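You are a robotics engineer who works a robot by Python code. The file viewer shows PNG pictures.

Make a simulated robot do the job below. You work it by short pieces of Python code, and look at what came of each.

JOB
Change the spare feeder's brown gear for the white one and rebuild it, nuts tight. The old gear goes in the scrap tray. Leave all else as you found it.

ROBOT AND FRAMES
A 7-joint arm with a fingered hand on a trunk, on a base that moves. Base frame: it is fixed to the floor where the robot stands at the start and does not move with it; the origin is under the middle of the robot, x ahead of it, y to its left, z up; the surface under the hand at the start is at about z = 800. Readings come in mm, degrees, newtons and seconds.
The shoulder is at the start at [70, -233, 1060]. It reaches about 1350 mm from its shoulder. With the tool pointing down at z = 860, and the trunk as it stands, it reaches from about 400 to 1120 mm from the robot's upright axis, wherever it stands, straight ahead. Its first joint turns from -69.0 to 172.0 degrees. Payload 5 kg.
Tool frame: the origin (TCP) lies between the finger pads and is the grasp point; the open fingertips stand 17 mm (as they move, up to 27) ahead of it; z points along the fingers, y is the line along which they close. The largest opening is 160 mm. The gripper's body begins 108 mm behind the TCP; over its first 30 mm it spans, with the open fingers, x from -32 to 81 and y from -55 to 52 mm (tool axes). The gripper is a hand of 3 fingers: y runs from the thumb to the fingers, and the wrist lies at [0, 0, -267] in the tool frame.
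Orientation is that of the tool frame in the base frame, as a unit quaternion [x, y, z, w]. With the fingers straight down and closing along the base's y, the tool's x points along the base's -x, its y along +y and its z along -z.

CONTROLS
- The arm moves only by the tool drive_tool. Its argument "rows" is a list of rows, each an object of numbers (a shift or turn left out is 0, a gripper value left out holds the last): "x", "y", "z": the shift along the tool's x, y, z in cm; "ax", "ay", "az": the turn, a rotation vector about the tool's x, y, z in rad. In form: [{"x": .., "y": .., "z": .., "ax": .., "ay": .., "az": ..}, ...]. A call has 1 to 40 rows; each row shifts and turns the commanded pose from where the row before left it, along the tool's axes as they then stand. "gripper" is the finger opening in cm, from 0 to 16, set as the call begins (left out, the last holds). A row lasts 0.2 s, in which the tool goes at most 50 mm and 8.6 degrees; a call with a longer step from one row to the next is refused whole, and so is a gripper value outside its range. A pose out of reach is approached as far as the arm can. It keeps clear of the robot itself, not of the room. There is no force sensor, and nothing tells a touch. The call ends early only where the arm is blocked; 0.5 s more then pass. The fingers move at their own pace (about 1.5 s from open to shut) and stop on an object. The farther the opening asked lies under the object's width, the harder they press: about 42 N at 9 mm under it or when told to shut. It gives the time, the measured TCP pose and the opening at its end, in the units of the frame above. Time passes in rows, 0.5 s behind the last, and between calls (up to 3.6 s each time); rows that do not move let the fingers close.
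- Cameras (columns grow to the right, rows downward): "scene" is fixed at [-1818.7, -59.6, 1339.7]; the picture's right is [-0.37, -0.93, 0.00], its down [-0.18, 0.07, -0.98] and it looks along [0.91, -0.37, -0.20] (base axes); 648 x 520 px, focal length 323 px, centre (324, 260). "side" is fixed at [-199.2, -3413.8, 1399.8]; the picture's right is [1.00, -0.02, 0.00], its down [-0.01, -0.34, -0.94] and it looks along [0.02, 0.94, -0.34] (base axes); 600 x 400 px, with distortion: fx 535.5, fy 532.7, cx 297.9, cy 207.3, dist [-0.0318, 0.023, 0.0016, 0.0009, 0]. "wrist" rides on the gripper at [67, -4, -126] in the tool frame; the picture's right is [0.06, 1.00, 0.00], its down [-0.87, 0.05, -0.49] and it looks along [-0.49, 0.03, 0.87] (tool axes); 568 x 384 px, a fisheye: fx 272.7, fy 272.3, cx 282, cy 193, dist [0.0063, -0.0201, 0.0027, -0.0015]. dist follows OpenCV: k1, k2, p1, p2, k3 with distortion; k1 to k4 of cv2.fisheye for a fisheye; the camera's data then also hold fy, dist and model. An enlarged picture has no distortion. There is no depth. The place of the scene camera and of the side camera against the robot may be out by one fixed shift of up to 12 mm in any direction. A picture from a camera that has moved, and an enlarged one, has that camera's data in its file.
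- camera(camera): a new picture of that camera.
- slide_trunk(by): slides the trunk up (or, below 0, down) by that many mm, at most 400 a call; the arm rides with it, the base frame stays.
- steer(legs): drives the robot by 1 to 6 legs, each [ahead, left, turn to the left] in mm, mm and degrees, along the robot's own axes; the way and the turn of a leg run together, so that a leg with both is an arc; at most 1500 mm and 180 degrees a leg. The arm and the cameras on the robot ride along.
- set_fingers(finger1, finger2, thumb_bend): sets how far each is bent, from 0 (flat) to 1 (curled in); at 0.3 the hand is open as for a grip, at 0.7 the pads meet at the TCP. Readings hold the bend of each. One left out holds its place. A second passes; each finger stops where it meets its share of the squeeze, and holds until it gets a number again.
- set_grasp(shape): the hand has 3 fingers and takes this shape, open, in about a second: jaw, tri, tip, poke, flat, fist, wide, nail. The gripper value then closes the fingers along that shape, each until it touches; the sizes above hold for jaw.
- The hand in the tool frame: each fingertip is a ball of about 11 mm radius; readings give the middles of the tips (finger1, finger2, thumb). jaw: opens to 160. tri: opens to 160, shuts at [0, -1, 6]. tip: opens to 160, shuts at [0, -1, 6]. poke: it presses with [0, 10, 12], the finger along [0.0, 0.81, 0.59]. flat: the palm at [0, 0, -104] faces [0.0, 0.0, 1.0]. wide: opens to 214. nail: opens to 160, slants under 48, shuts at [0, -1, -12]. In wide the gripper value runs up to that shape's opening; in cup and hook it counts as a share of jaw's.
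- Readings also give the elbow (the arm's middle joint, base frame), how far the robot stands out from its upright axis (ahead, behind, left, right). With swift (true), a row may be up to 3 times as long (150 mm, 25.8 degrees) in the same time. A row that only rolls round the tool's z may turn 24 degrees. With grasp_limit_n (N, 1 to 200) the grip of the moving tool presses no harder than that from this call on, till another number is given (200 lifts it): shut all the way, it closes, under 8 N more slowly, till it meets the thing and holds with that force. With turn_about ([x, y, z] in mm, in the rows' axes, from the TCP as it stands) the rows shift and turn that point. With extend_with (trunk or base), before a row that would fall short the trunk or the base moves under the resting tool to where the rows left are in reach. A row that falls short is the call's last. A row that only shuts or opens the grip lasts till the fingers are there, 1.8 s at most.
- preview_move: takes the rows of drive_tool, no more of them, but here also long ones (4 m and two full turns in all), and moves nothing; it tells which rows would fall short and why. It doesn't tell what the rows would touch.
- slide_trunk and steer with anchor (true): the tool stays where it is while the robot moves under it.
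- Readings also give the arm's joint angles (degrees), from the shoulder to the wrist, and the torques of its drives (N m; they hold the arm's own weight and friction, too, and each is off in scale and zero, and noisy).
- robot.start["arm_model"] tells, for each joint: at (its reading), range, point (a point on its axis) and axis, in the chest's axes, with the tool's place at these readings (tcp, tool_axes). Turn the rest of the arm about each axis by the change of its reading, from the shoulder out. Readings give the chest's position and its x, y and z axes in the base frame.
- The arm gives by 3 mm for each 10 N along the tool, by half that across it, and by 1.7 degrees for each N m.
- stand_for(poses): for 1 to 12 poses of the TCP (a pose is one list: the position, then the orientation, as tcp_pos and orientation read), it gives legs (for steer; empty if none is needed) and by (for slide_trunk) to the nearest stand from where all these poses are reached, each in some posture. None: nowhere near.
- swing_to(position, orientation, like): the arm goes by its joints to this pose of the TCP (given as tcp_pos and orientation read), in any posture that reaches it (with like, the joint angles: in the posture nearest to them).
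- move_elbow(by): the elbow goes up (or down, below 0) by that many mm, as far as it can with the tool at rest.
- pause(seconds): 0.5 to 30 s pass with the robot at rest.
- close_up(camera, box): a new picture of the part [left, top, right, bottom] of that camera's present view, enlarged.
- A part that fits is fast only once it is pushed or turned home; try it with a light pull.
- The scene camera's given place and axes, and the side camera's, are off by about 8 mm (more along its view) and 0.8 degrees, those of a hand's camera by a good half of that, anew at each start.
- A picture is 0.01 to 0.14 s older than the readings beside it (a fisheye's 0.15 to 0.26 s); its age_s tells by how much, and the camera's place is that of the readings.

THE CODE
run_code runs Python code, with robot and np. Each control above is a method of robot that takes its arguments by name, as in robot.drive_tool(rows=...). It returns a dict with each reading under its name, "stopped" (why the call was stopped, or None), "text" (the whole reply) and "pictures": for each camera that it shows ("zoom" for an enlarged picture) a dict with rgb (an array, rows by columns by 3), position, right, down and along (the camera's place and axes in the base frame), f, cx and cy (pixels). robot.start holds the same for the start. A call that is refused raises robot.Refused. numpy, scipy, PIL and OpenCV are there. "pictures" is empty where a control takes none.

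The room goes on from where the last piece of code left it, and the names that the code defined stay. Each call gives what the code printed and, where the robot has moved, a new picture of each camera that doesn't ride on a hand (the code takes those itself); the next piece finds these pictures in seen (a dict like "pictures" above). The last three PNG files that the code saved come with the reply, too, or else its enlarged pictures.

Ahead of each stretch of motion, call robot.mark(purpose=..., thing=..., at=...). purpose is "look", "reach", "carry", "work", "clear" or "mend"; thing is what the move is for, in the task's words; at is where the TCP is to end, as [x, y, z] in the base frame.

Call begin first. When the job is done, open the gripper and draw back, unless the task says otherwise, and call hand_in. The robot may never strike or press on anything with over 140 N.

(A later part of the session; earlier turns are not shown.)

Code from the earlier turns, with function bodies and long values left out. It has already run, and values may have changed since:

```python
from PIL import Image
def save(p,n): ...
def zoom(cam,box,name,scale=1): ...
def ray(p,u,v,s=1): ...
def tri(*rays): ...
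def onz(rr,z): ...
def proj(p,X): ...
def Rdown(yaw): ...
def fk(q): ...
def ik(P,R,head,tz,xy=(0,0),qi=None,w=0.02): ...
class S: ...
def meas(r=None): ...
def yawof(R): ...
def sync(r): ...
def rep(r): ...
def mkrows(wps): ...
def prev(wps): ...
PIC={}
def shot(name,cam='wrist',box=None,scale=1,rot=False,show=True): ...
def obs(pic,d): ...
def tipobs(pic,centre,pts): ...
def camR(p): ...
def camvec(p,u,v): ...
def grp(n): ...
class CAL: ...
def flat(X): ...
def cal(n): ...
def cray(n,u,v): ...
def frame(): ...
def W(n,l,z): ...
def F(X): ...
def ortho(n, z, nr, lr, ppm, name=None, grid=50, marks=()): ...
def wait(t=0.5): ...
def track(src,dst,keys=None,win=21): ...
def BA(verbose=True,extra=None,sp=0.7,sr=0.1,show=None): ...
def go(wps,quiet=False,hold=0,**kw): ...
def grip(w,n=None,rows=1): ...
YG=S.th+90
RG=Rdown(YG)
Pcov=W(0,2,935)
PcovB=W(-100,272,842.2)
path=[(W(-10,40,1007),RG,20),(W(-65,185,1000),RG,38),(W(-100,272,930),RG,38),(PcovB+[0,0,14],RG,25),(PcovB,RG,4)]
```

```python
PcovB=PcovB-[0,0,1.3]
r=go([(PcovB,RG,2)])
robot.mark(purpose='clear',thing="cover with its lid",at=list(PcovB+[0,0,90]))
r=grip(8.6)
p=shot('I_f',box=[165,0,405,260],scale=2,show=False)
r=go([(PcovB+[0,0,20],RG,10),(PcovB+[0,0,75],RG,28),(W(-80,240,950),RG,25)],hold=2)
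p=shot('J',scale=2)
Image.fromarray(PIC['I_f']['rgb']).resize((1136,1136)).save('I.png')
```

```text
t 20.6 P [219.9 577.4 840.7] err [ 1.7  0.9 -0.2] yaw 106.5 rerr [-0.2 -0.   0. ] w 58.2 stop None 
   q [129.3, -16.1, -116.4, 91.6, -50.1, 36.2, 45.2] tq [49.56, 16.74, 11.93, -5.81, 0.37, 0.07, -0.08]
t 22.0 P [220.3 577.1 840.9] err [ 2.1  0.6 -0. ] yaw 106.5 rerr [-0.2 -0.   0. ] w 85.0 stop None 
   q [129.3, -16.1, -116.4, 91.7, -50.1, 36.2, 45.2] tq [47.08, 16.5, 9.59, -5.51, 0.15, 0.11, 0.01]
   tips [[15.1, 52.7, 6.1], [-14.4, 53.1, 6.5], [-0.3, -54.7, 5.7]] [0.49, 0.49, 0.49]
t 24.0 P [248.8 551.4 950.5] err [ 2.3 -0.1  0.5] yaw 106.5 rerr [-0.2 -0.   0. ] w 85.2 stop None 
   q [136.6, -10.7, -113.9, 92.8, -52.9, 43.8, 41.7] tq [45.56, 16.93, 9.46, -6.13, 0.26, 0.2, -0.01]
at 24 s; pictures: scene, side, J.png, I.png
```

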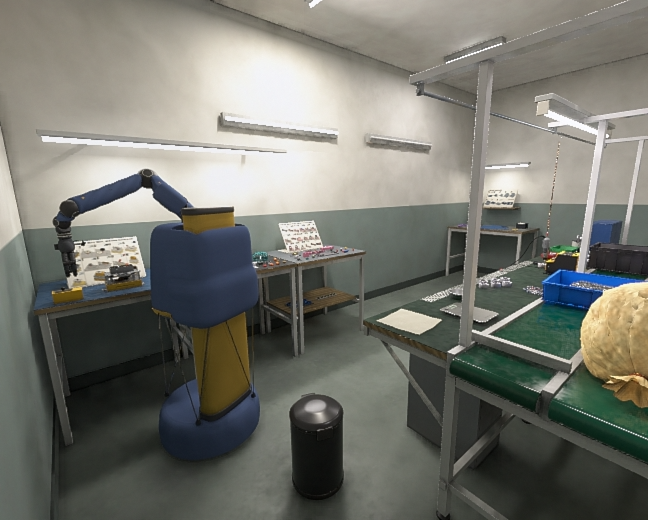

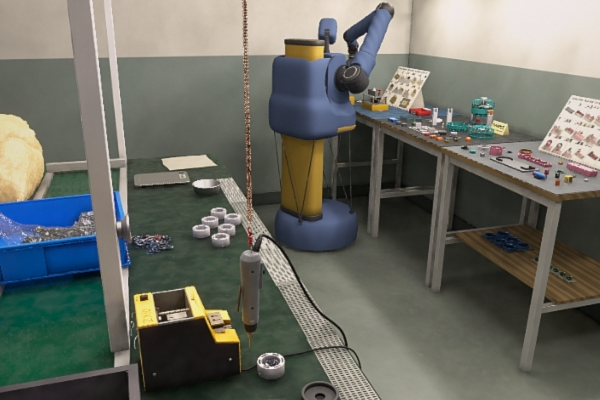

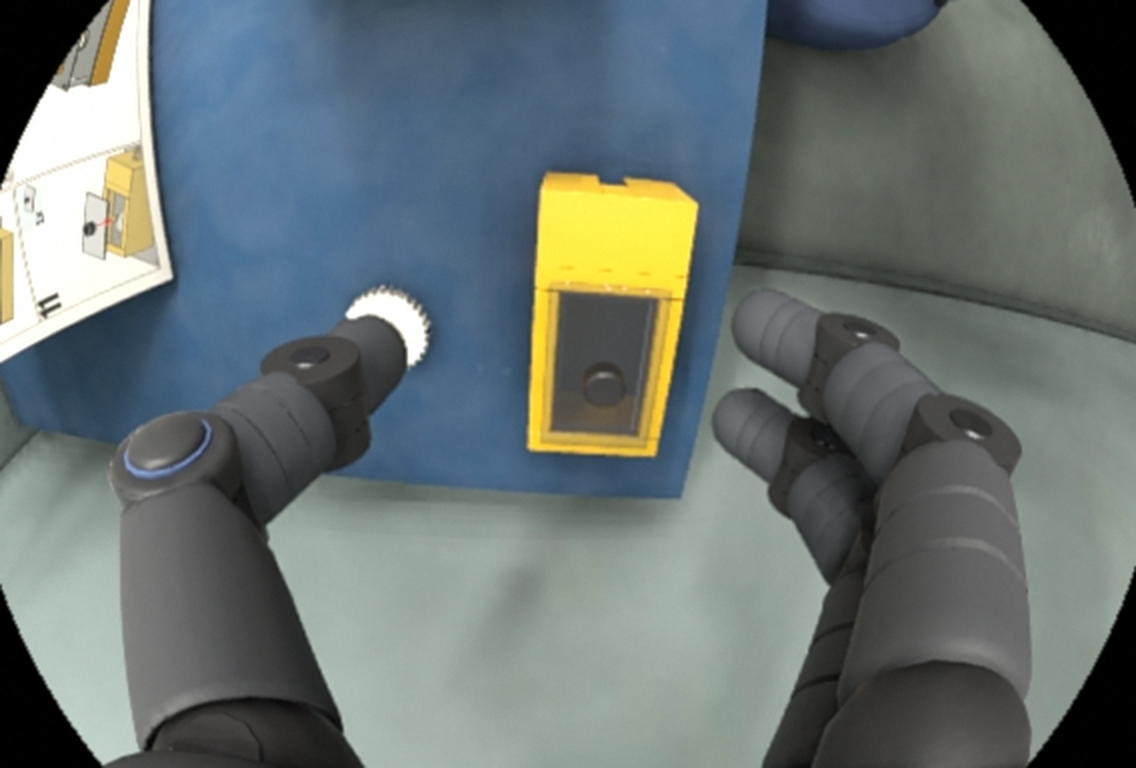

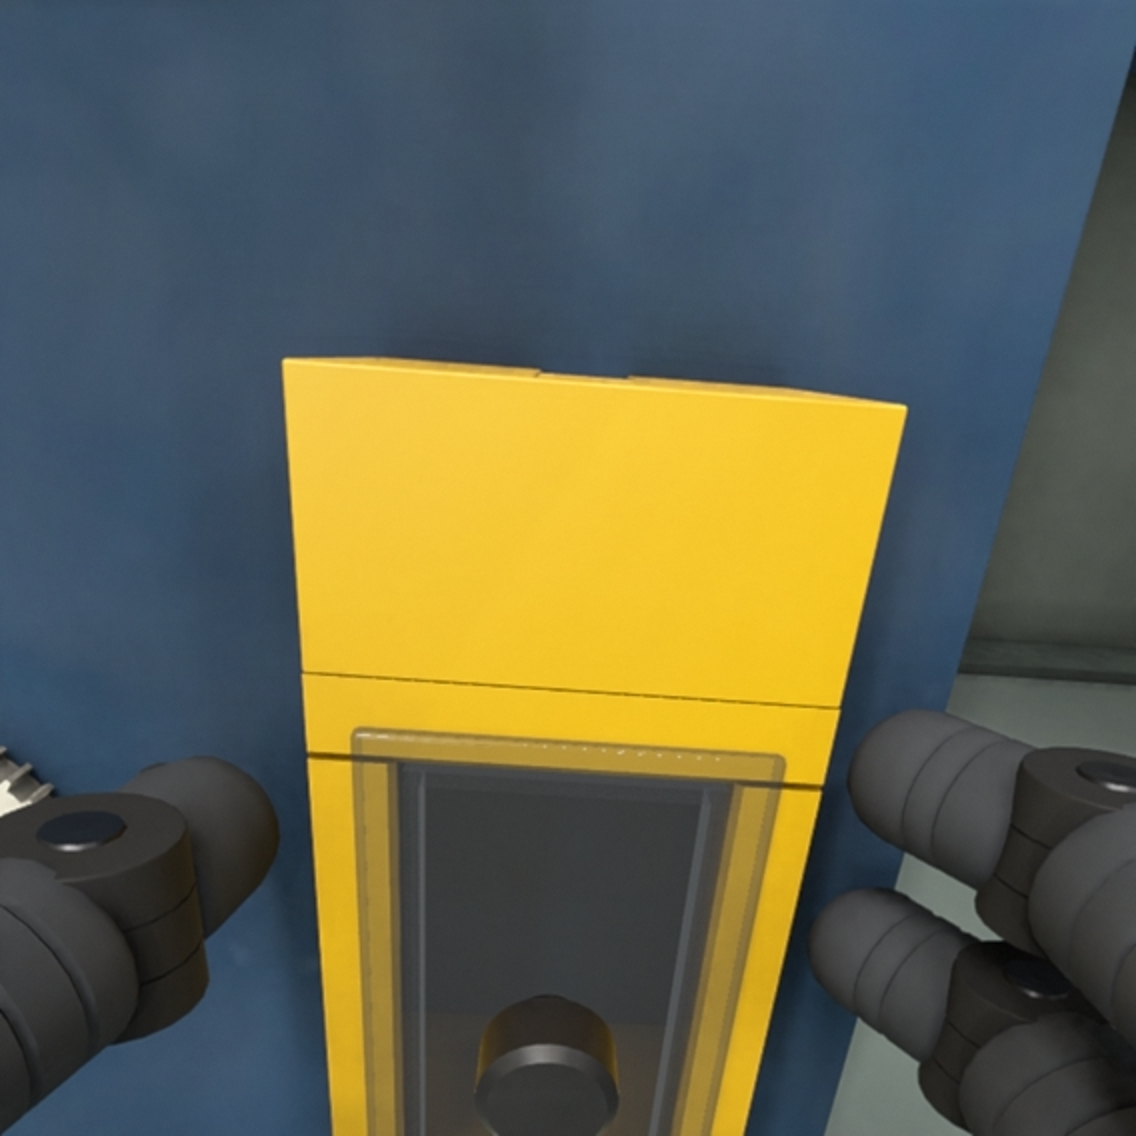

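```python
p=shot('J_c',box=[160,70,370,250],scale=2)
TB=799.5; PcovB=PcovB-[0,0,2.0]
frame()
robot.mark(purpose='reach',thing="deck with drum, rail and red arm",at=list(W(0,0,922)))
r=go([(W(-50,160,990),RG,35),(W(-8,30,995),RG,45),(W(0,0,980),RG,18)],gripper=8,hold=2)
p=shot('K_f',box=[175,0,395,240],scale=2.2)
```

```text
frame [391.97 344.8    0.  ] 16.45856763438854
t 26.9 P [393.6 345.  980.5] err [1.6 0.2 0.5] yaw 106.5 rerr [-0.2 -0.   0. ] w 79.3 stop None 
   q [143.1, 12.9, -118.5, 116.2, -53.4, 39.8, 36.5] tq [42.28, 6.01, 10.25, -5.9, 0.5, 0.32, 0.03]
at 27 s; pictures: scene, side, J_c.png, K_f.png
```

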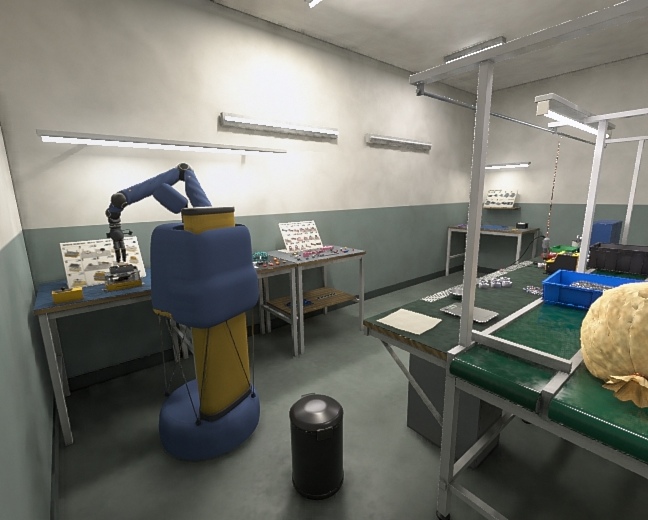

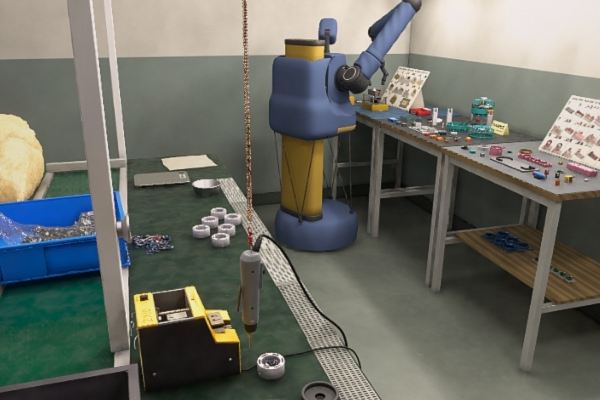

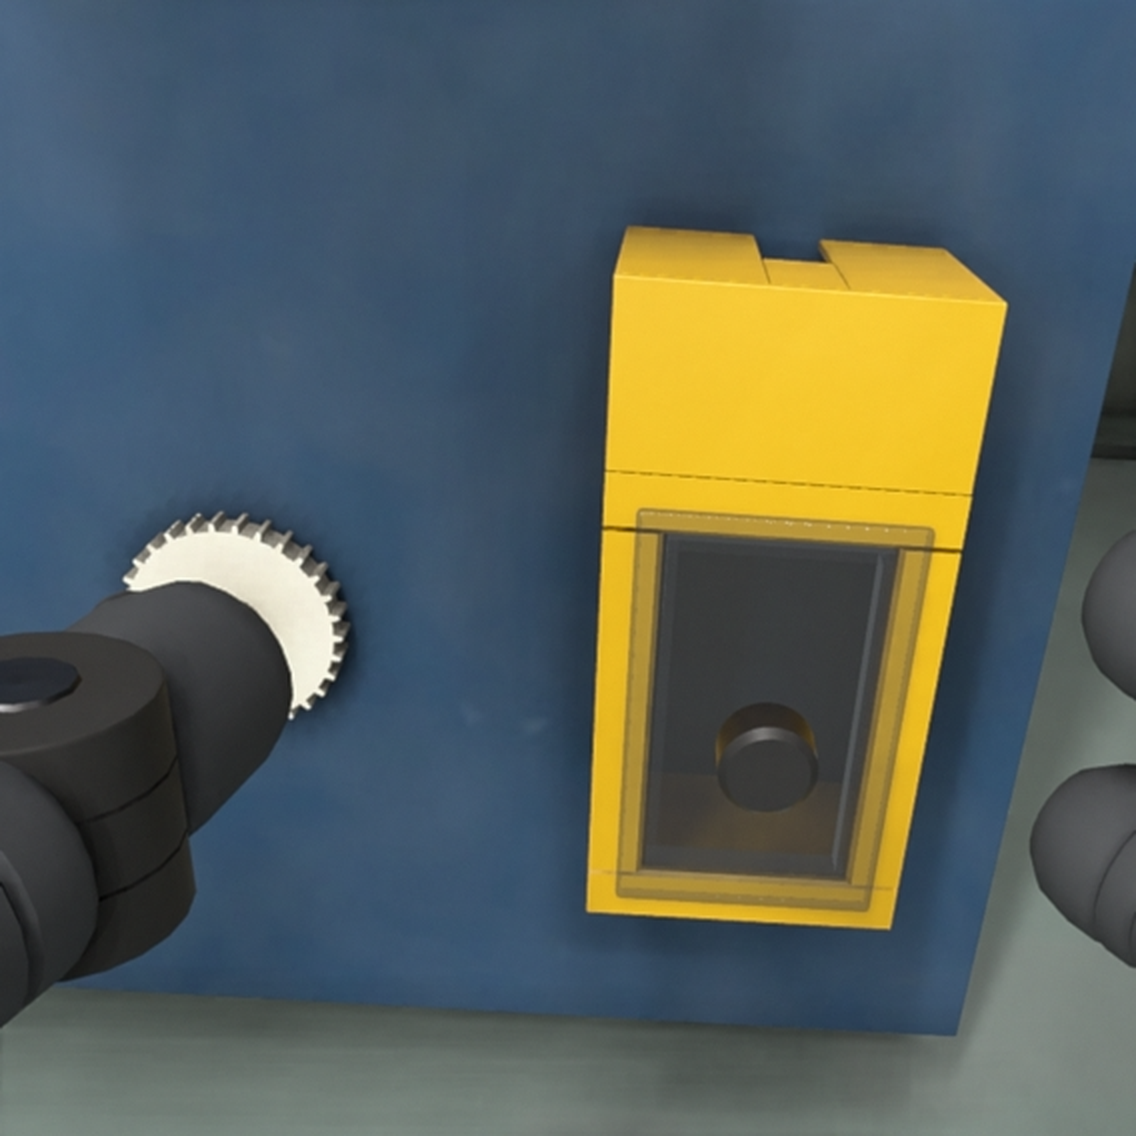

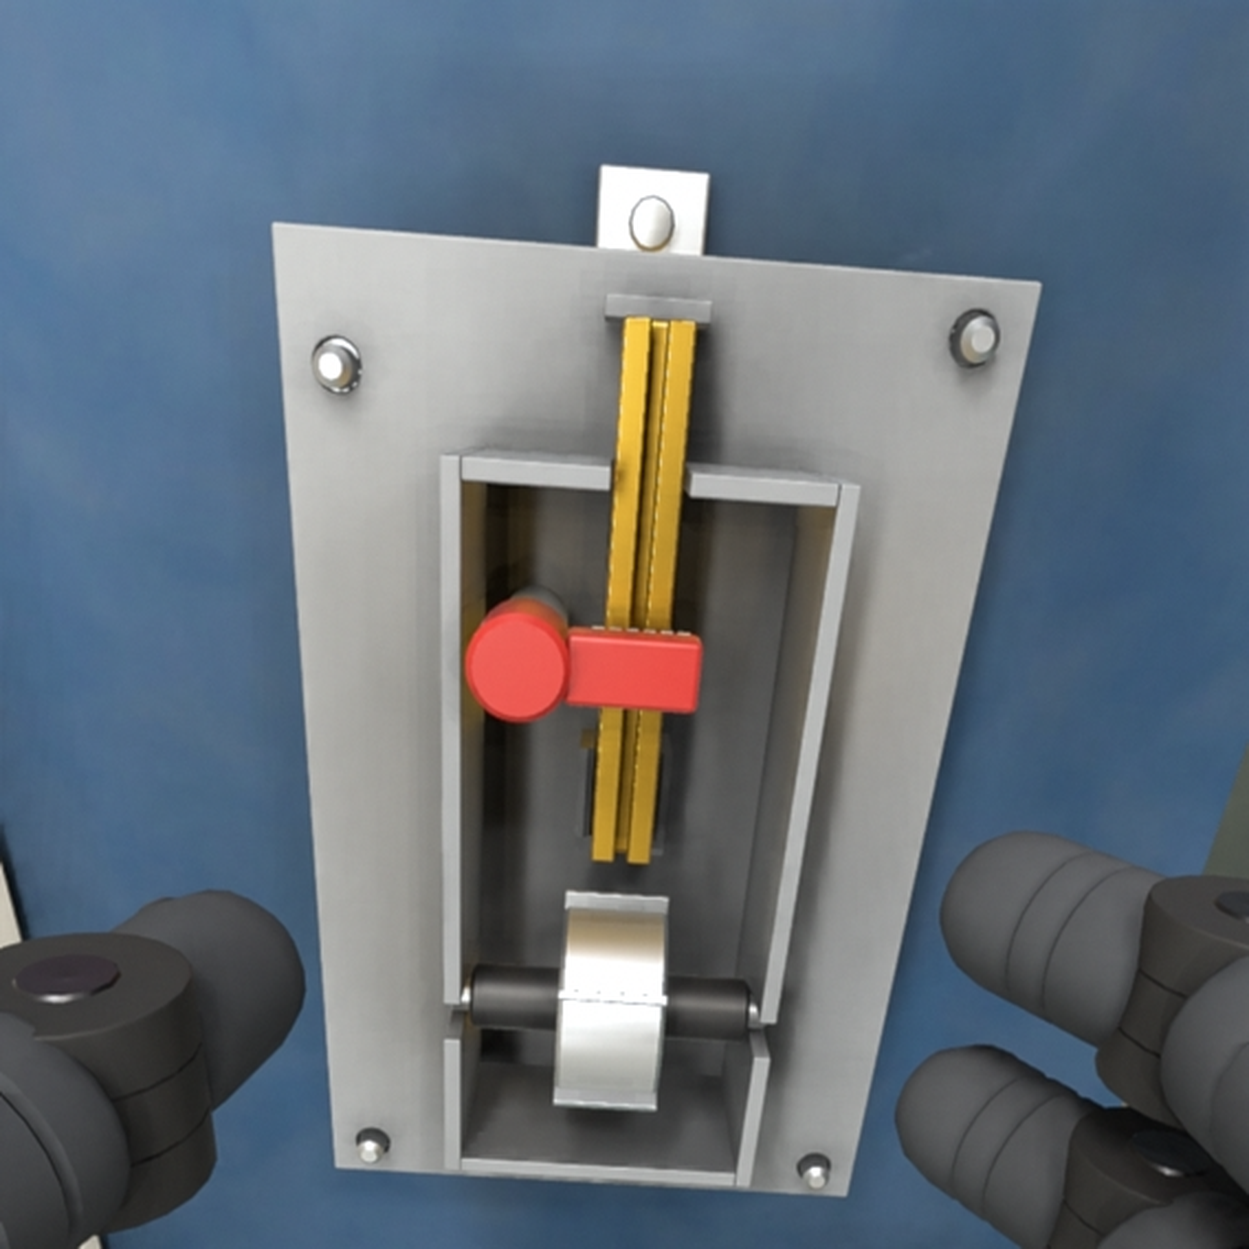

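```python
obs('K_f',dict(dBR=(272,222),dFR=(1041,282),dFL=(848,1195),dBL=(335,1167),pBR=(330,366),pFR=(980,336),pFL=(817,1177),pBL=(369,1151),hBR=(441,455),hFR=(860,486),hFL=(750,1187),hBL=(445,1169),red=(517,668),tabB=(602,164),tabF=(710,173)))
obs('G_f',dict(tabB=(540,93),tabF=(650,102)));obs('D_f',dict(tabB=(600,157),tabF=(703,162)));obs('B_f',dict(tabB=(265,302),tabF=(341,226)))
obs('C_2',dict(hFL=(355,441),hFR=(808,380),hBL=(333,409)))
obs('S_2',dict(hFL=(442,347),hFR=(568,384),hBR=(706,379),red=(652,351)))
BA(extra=flat,show=['hFL','hBR','hFR','hBL','red','dFL','dBR','tabB','tabF','bFL'])
```

```text
hand-eye [-0.4  -0.91  4.97 -0.3  -0.23 -0.4   0.19] sd [0.46 0.42 1.05 0.11 0.13 0.12 0.33] tipres 1.4
A [ 1.18 -1.26 -0.42  0.08 -0.09 -0.13] rms 1.05 -cmd [0.99 0.01 0.19] -read [0.99 0.01 0.19]
B [-0.45 -0.8  -0.12  0.13  0.04 -0.06] rms 0.84 -cmd [ 0.05  0.4  -0.22] -read [ 0.35  0.3  -0.22]
C [-7.77 -4.56 -2.78  0.94 -0.17 -0.52] rms 0.99
D [ 1.23  0.59  1.58 -0.02 -0.1  -1.11] rms 0.68 -cmd [0.57 1.33 1.57] -read [0.66 1.48 0.87]
E [ 0.86  0.19  0.58 -0.05 -0.08 -0.04] rms 0.6 -cmd [0.14 1.04 0.82] -read [ 0.33  1.09 -0.08]
G [-1.   -0.44 -0.46  0.03  0.1   0.07] rms 0.71 -cmd [ 0.18  1.01 -0.72] -read [-0.57 -0.6  -0.32]
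K [ 0.65 -0.22  0.39 -0.03 -0.03 -0.04] rms 0.58 -cmd [ 0.76 -0.02  0.31] -read [-0.87 -0.22 -0.19]
S [ 3.9   5.4   0.63  0.06 -0.4   0.34] rms 0.57
bFL [309.39 412.22 802.75] F [-60.09  88.06 802.75] sd [1.07 0.88 1.46] 0.5
dBR [472.89 277.64 895.44] F [ 58.58 -87.33 895.44] sd [0.5  0.55 1.27] 0.7
dFL [311.1  412.06 895.48] F [-58.5   87.41 895.48] sd [0.55 0.68 1.26] 1.1
hBL [402.93 409.67 932.01] F [ 28.89  59.11 932.01] sd [0.48 0.7  1.28] 0.7
hBR [436.25 295.83 932.12] F [ 28.59 -59.51 932.12] sd [0.47 0.53 1.47] 0.4
hFL [347.73 393.67 931.84] F [-28.58  59.41 931.84] sd [0.51 0.66 1.25] 0.7
hFR [381.58 279.82 932.08] F [-28.38 -59.38 932.08] sd [0.48 0.51 1.27] 0.9
red [418.03 317.   940.04] F [ 17.12 -34.04 940.04] sd [0.44 0.55 1.48] 0.7
tabB [434.38 241.86 806.61] F [  11.51 -110.74  806.61] sd [0.76 1.18 6.48] 0.6
tabF [412.41 235.   804.23] F [ -11.5  -111.09  804.23] sd [0.57 1.13 5.39] 0.7
at 27 s; pictures: none, as the robot has not moved
```

```python
frame();RG=Rdown(S.th+90)
Pdeck=W(-0.4,-1,924)
r=go([(Pdeck+[0,0,12],RG,22),(Pdeck,RG,6)])
r=grip(0,35,rows=1)
p=shot('L_f',box=[155,0,415,270],scale=2)
robot.mark(purpose='carry',thing="deck with drum, rail and red arm",at=list(W(50,-255,831)))
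r=go([(Pdeck+[0,0,10],RG,2.5),(Pdeck+[0,0,28],RG,6)],hold=1)
p=shot('M_f',box=[155,0,415,270],scale=2)
p=shot('C_4','scene',[98,252,152,295],scale=2)
```

```text
frame [392.06 344.92   0.  ] 16.45840946271574
t 28.2 P [393.5 344.1 923.9] err [ 1.5  0.3 -0.1] yaw 106.5 rerr [-0.2 -0.   0.1] w 79.4 stop None 
   q [139.2, 12.2, -119.8, 118.4, -51.8, 34.1, 38.3] tq [44.69, 7.11, 10.21, -5.77, 0.41, 0.07, -0.05]
t 29.7 P [393.3 344.1 923.7] err [ 1.3  0.3 -0.3] yaw 106.5 rerr [-0.2 -0.   0.1] w 53.0 stop None 
   q [139.2, 12.3, -119.8, 118.4, -51.8, 34.1, 38.3] tq [44.77, 5.13, 10.43, -5.1, -0.05, 0.02, 0.15]
   tips [[14.9, 38.2, 6.1], [-14.2, 37.6, 6.2], [-0.3, -37.2, 3.6]] [0.57, 0.57, 0.57]
t 31.7 P [392.4 344.  952.2] err [0.4 0.2 0.2] yaw 106.5 rerr [-0.  -0.   0.1] w 52.8 stop None 
   q [141.3, 12.7, -119.2, 117.6, -52.4, 36.9, 37.6] tq [46.32, 7.04, 12.36, -6.36, 0.32, 0.34, 0.26]
at 32 s; pictures: scene, side, L_f.png, M_f.png, C_4.png
```

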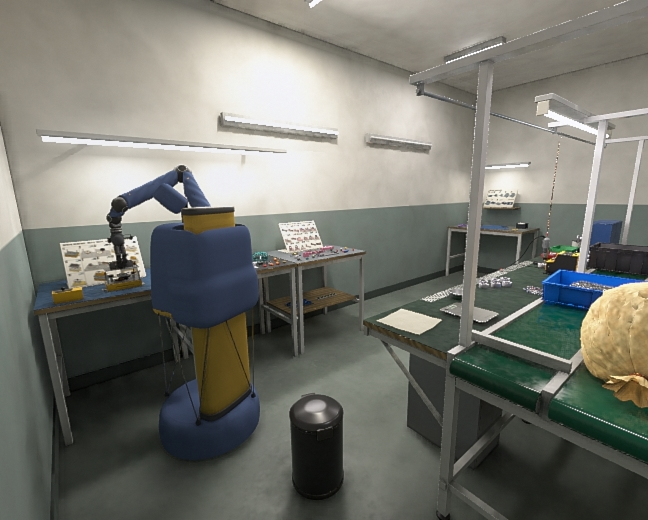

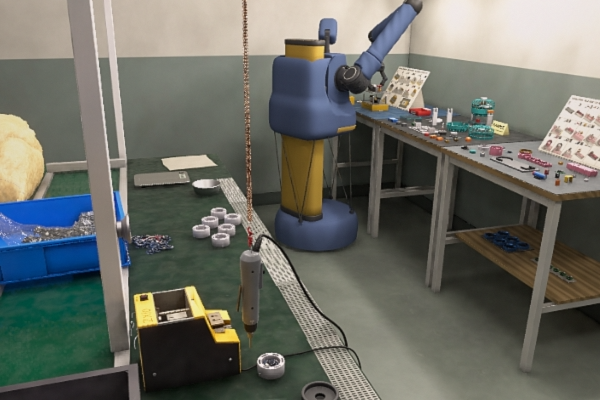

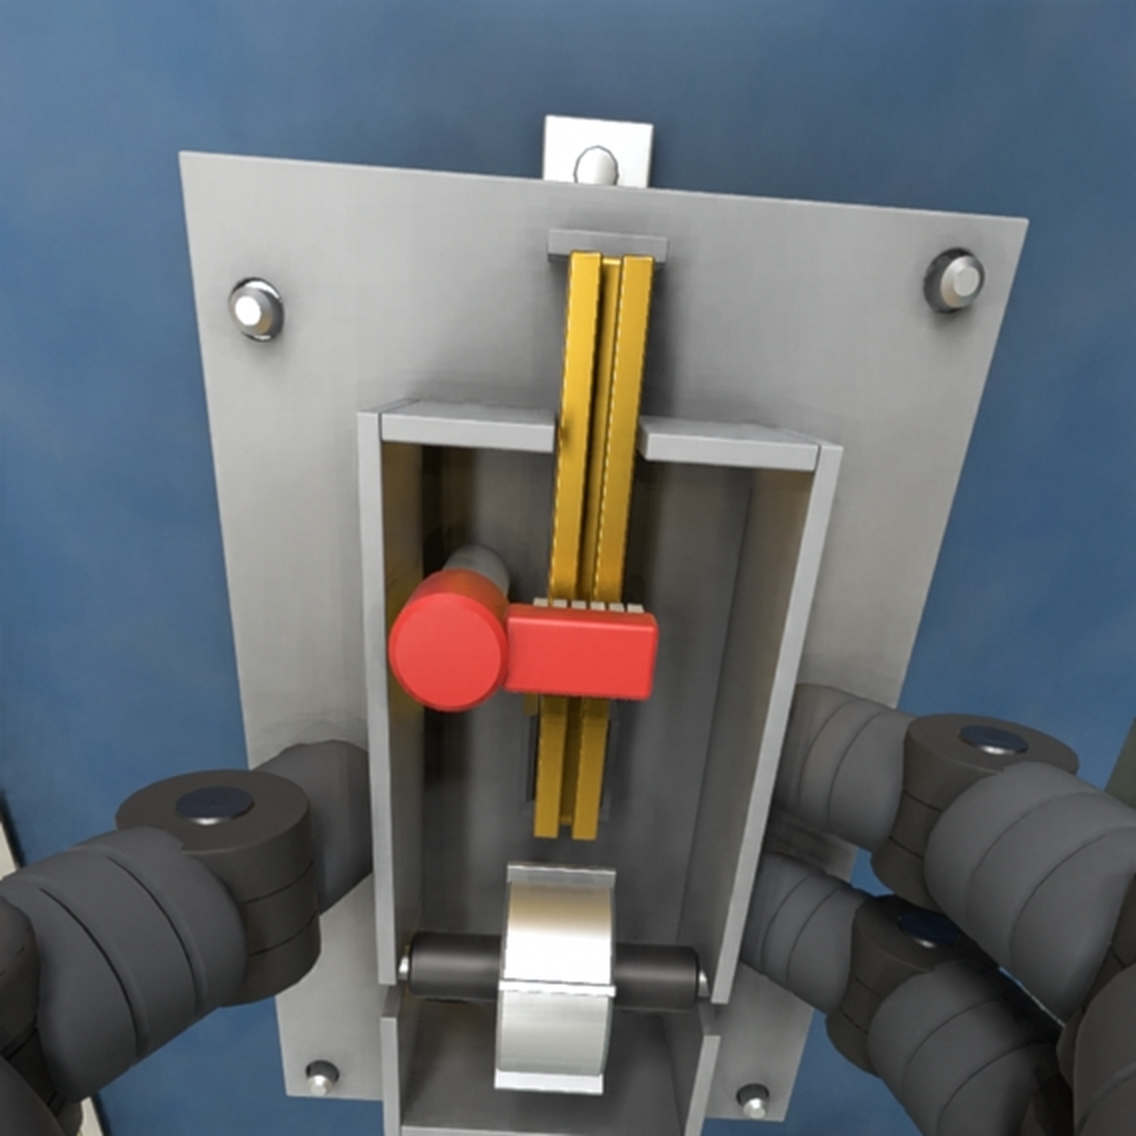

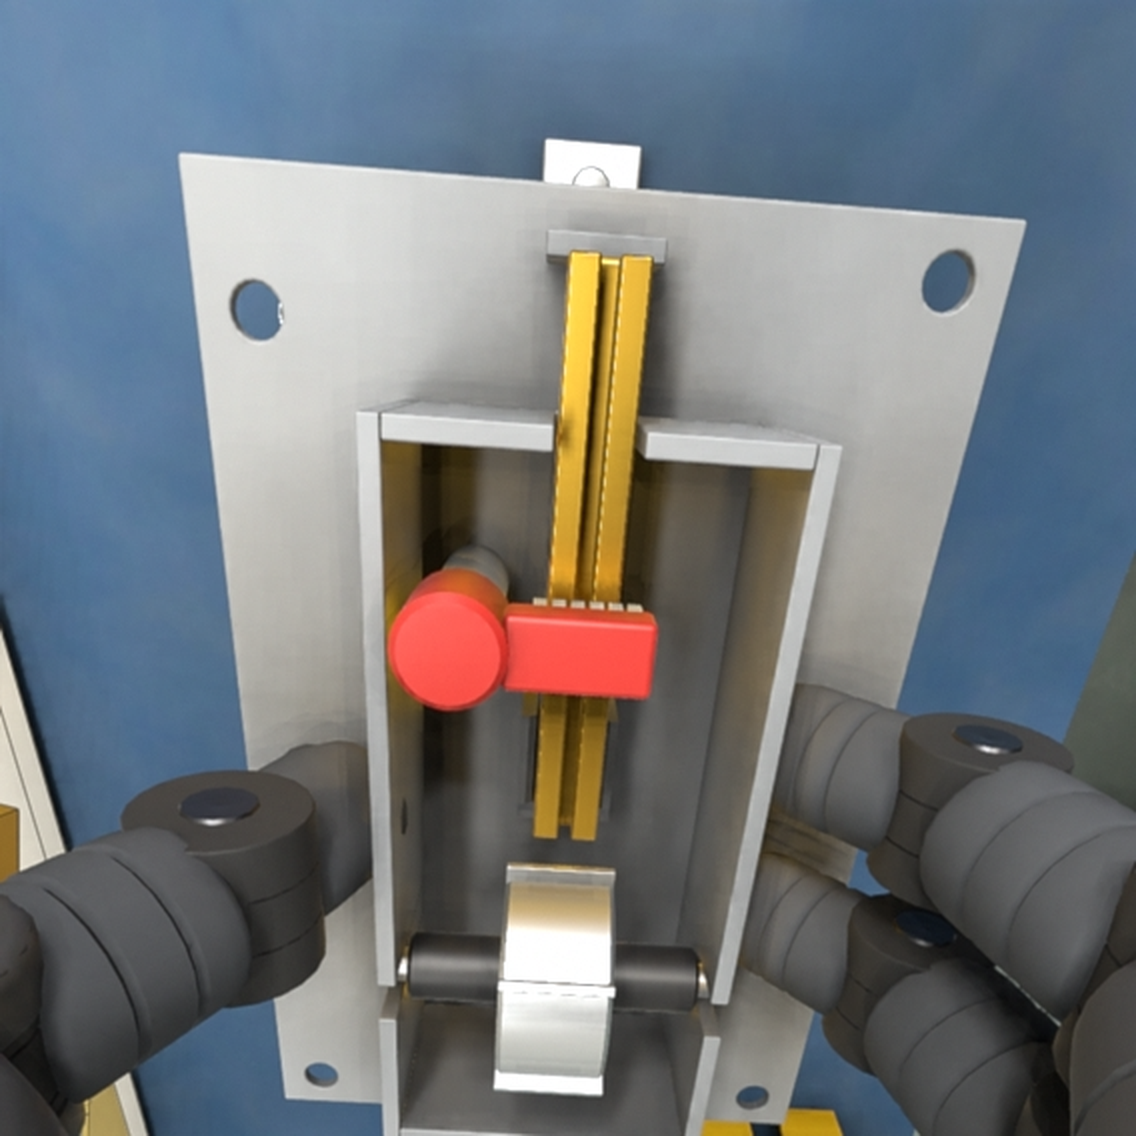

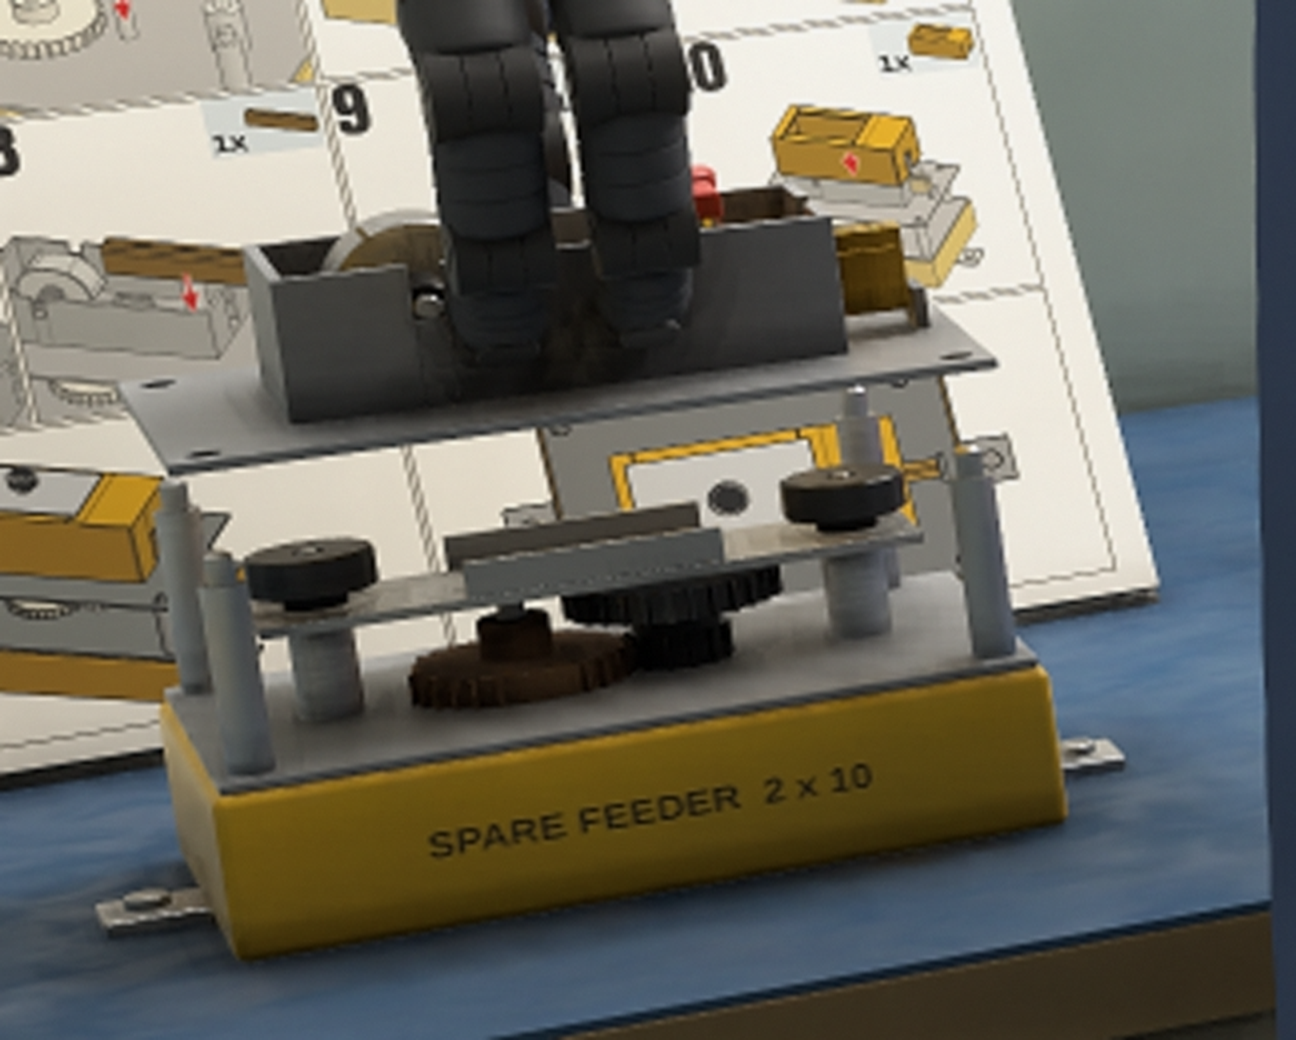

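```python
PdeckB=W(55,-252,829.8)
path=[(W(3,-18,958),RG,12),(W(40,-195,955),RG,28),(W(55,-252,900),RG,26),(PdeckB+[0,0,12],RG,18),(PdeckB,RG,3)]
prev(path)
r=go(path,hold=1)
p=shot('N_f',box=[155,0,415,270],scale=2)
p=shot('S_3','side',[358,84,412,124],scale=2)
```

```text
21 every row is in reach
fingertips at the last pose, as now bent (base frame): [[486.0, 94.0, 824.0], [478.0, 123.0, 824.0], [553.0, 129.0, 826.0]]
t 36.2 P [517.6 118.5 832.1] err [ 1.4 -0.3  2.3] yaw 106.5 rerr [-0.2 -0.   0.1] w 52.8 stop None 
   q [132.9, 40.4, -124.2, 135.9, -64.9, 19.0, 23.3] tq [40.39, -4.57, 12.56, -2.56, 0.4, -0.13, 0.16]
at 36 s; pictures: scene, side, N_f.png, S_3.png
```

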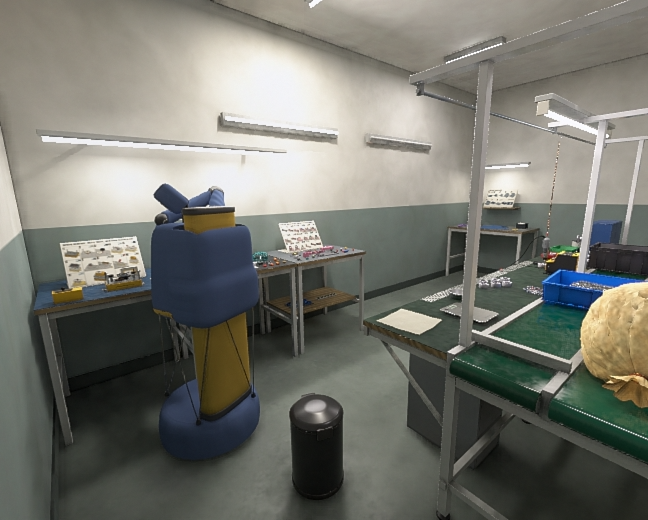

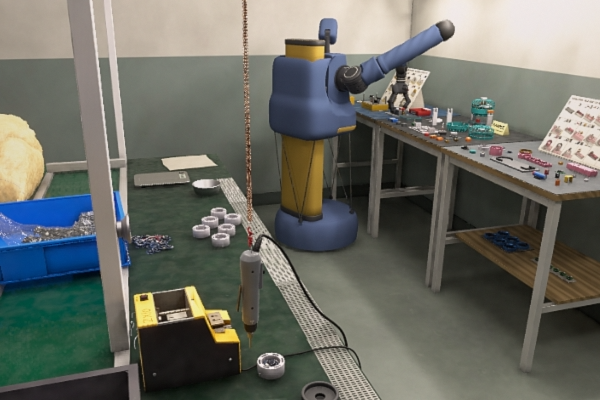

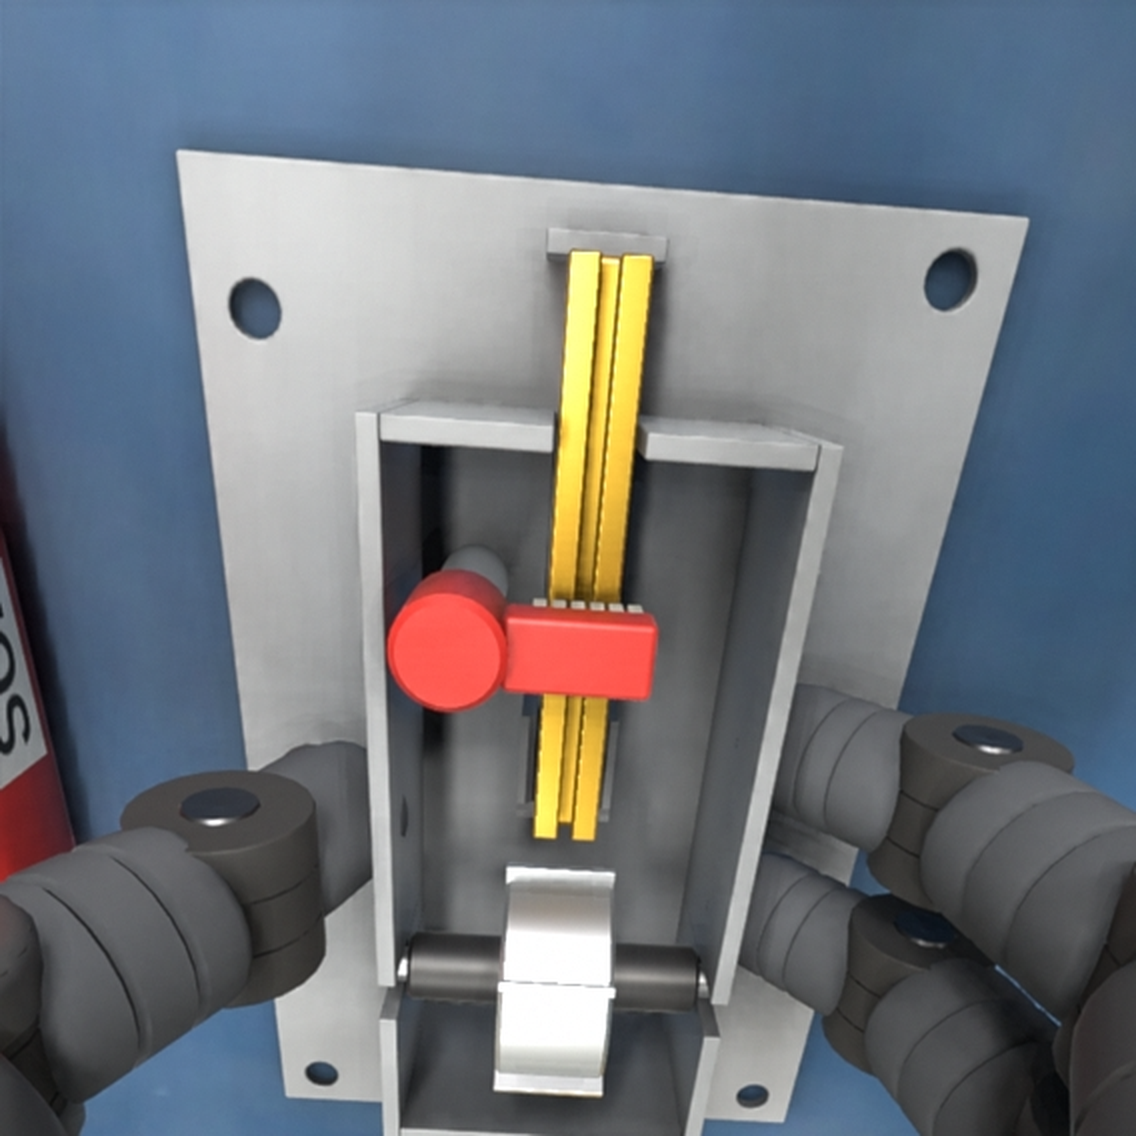

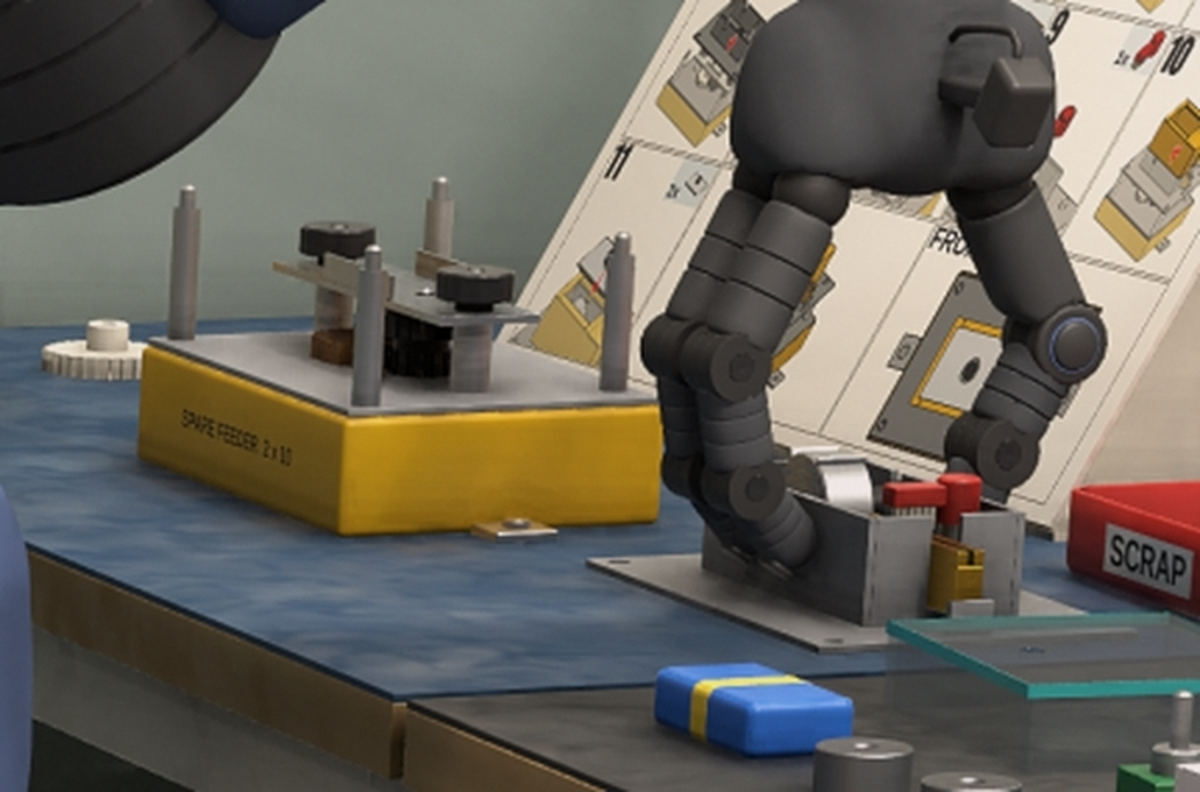

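```python
p=shot('S_4','side',[378,84,412,116],scale=2,show=False)
PdeckB=PdeckB+[0,0,1.5]
robot.mark(purpose='clear',thing="deck with drum, rail and red arm",at=list(PdeckB+[0,0,70]))
r=go([(PdeckB,RG,3)],gripper=7.6,hold=3)
p=shot('O_f',box=[155,0,415,270],scale=2,show=False)
r=go([(PdeckB+[0,0,15],RG,8),(PdeckB+[0,0,60],RG,23)],quiet=True)
robot.mark(purpose='reach',thing="right thumb nut",at=list(W(0,-62,890)))
r=go([(W(40,-195,960),Rdown(100),32),(W(10,-80,985),Rdown(78),35),(W(5,-62,980),Rdown(72),12)],gripper=6,hold=2)
p=shot('P',scale=2)
p=shot('C_5','scene',[98,262,148,298],scale=2)
```

```text
t 37.3 P [518.  118.8 831.7] err [ 1.8 -0.   0.4] yaw 106.5 rerr [-0.2 -0.   0.1] w 75.1 stop None 
   q [132.9, 40.4, -124.2, 135.9, -64.9, 18.9, 23.3] tq [40.85, -4.18, 11.1, -1.7, 0.44, 0.15, 0.13]
t 41.2 P [415.8 287.  980.1] err [1.4 0.1 0.1] yaw 72.2 rerr [-0.1 -0.2  0.2] w 60.3 stop None 
   q [137.1, 21.7, -110.0, 121.3, -65.9, 36.2, 67.2] tq [42.85, 2.6, 11.2, -5.64, 0.36, 0.15, 0.19]
at 41 s; pictures: scene, side, P.png, C_5.png
```

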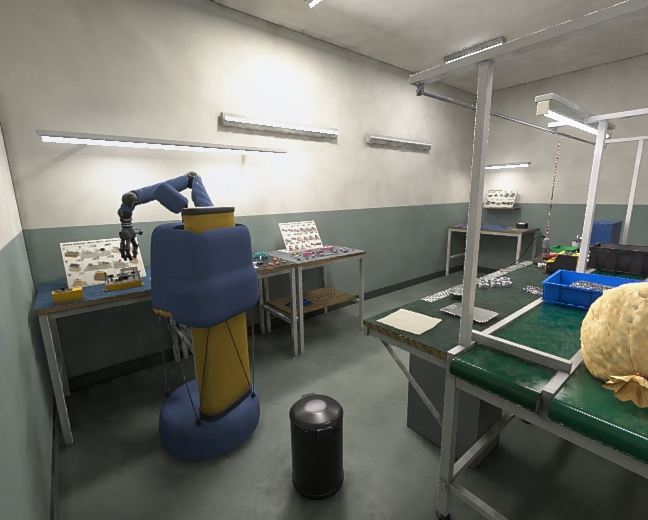

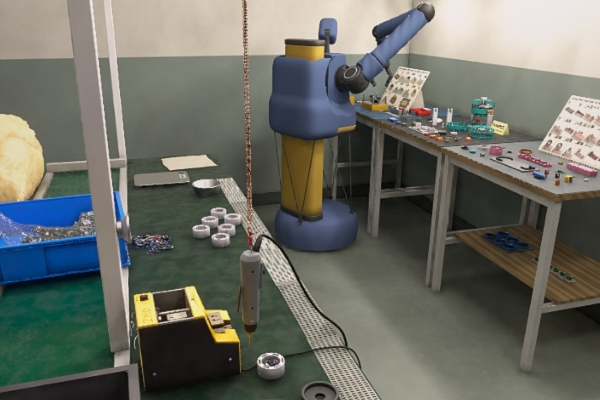

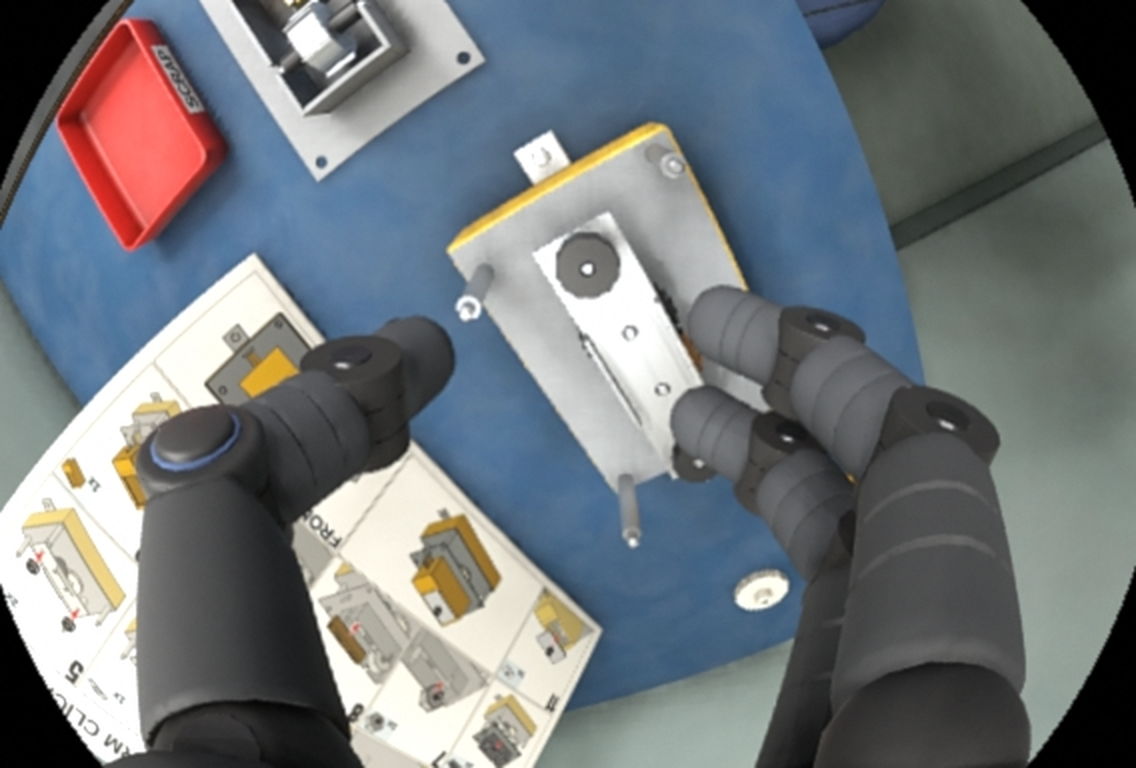

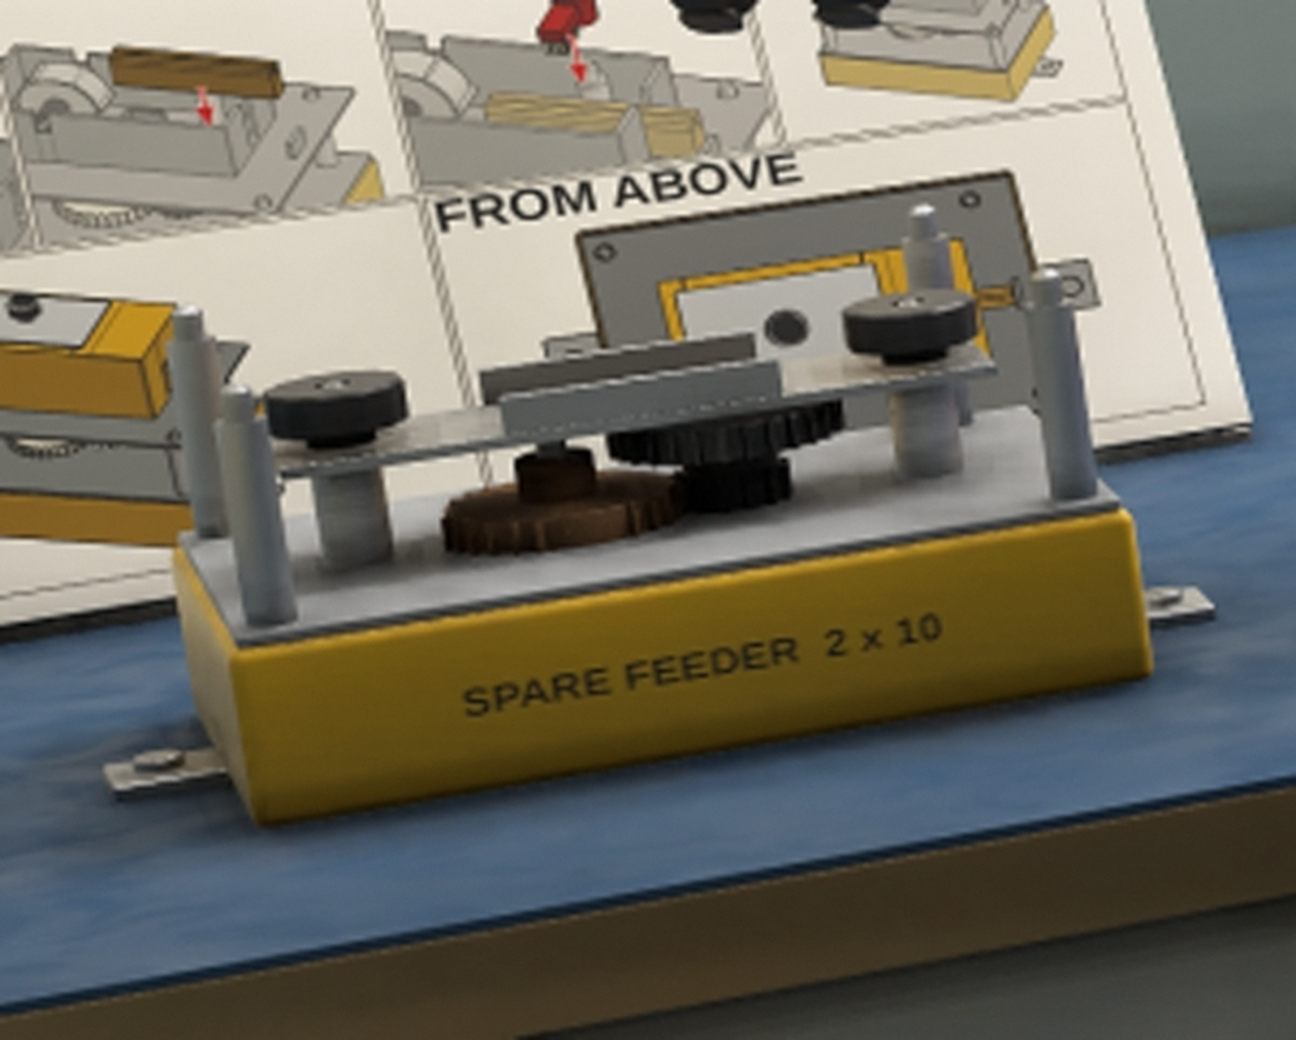

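```python
p=shot('P_f',box=[210,55,390,285],scale=2.2)
p=shot('S_5','side',[360,88,396,113],scale=2)
Image.fromarray(PIC['S_4']['rgb']).resize((1200,792),Image.LANCZOS).save('S_4.png')
```

```text
at 41 s; pictures: P_f.png, S_5.png, S_4.png
```

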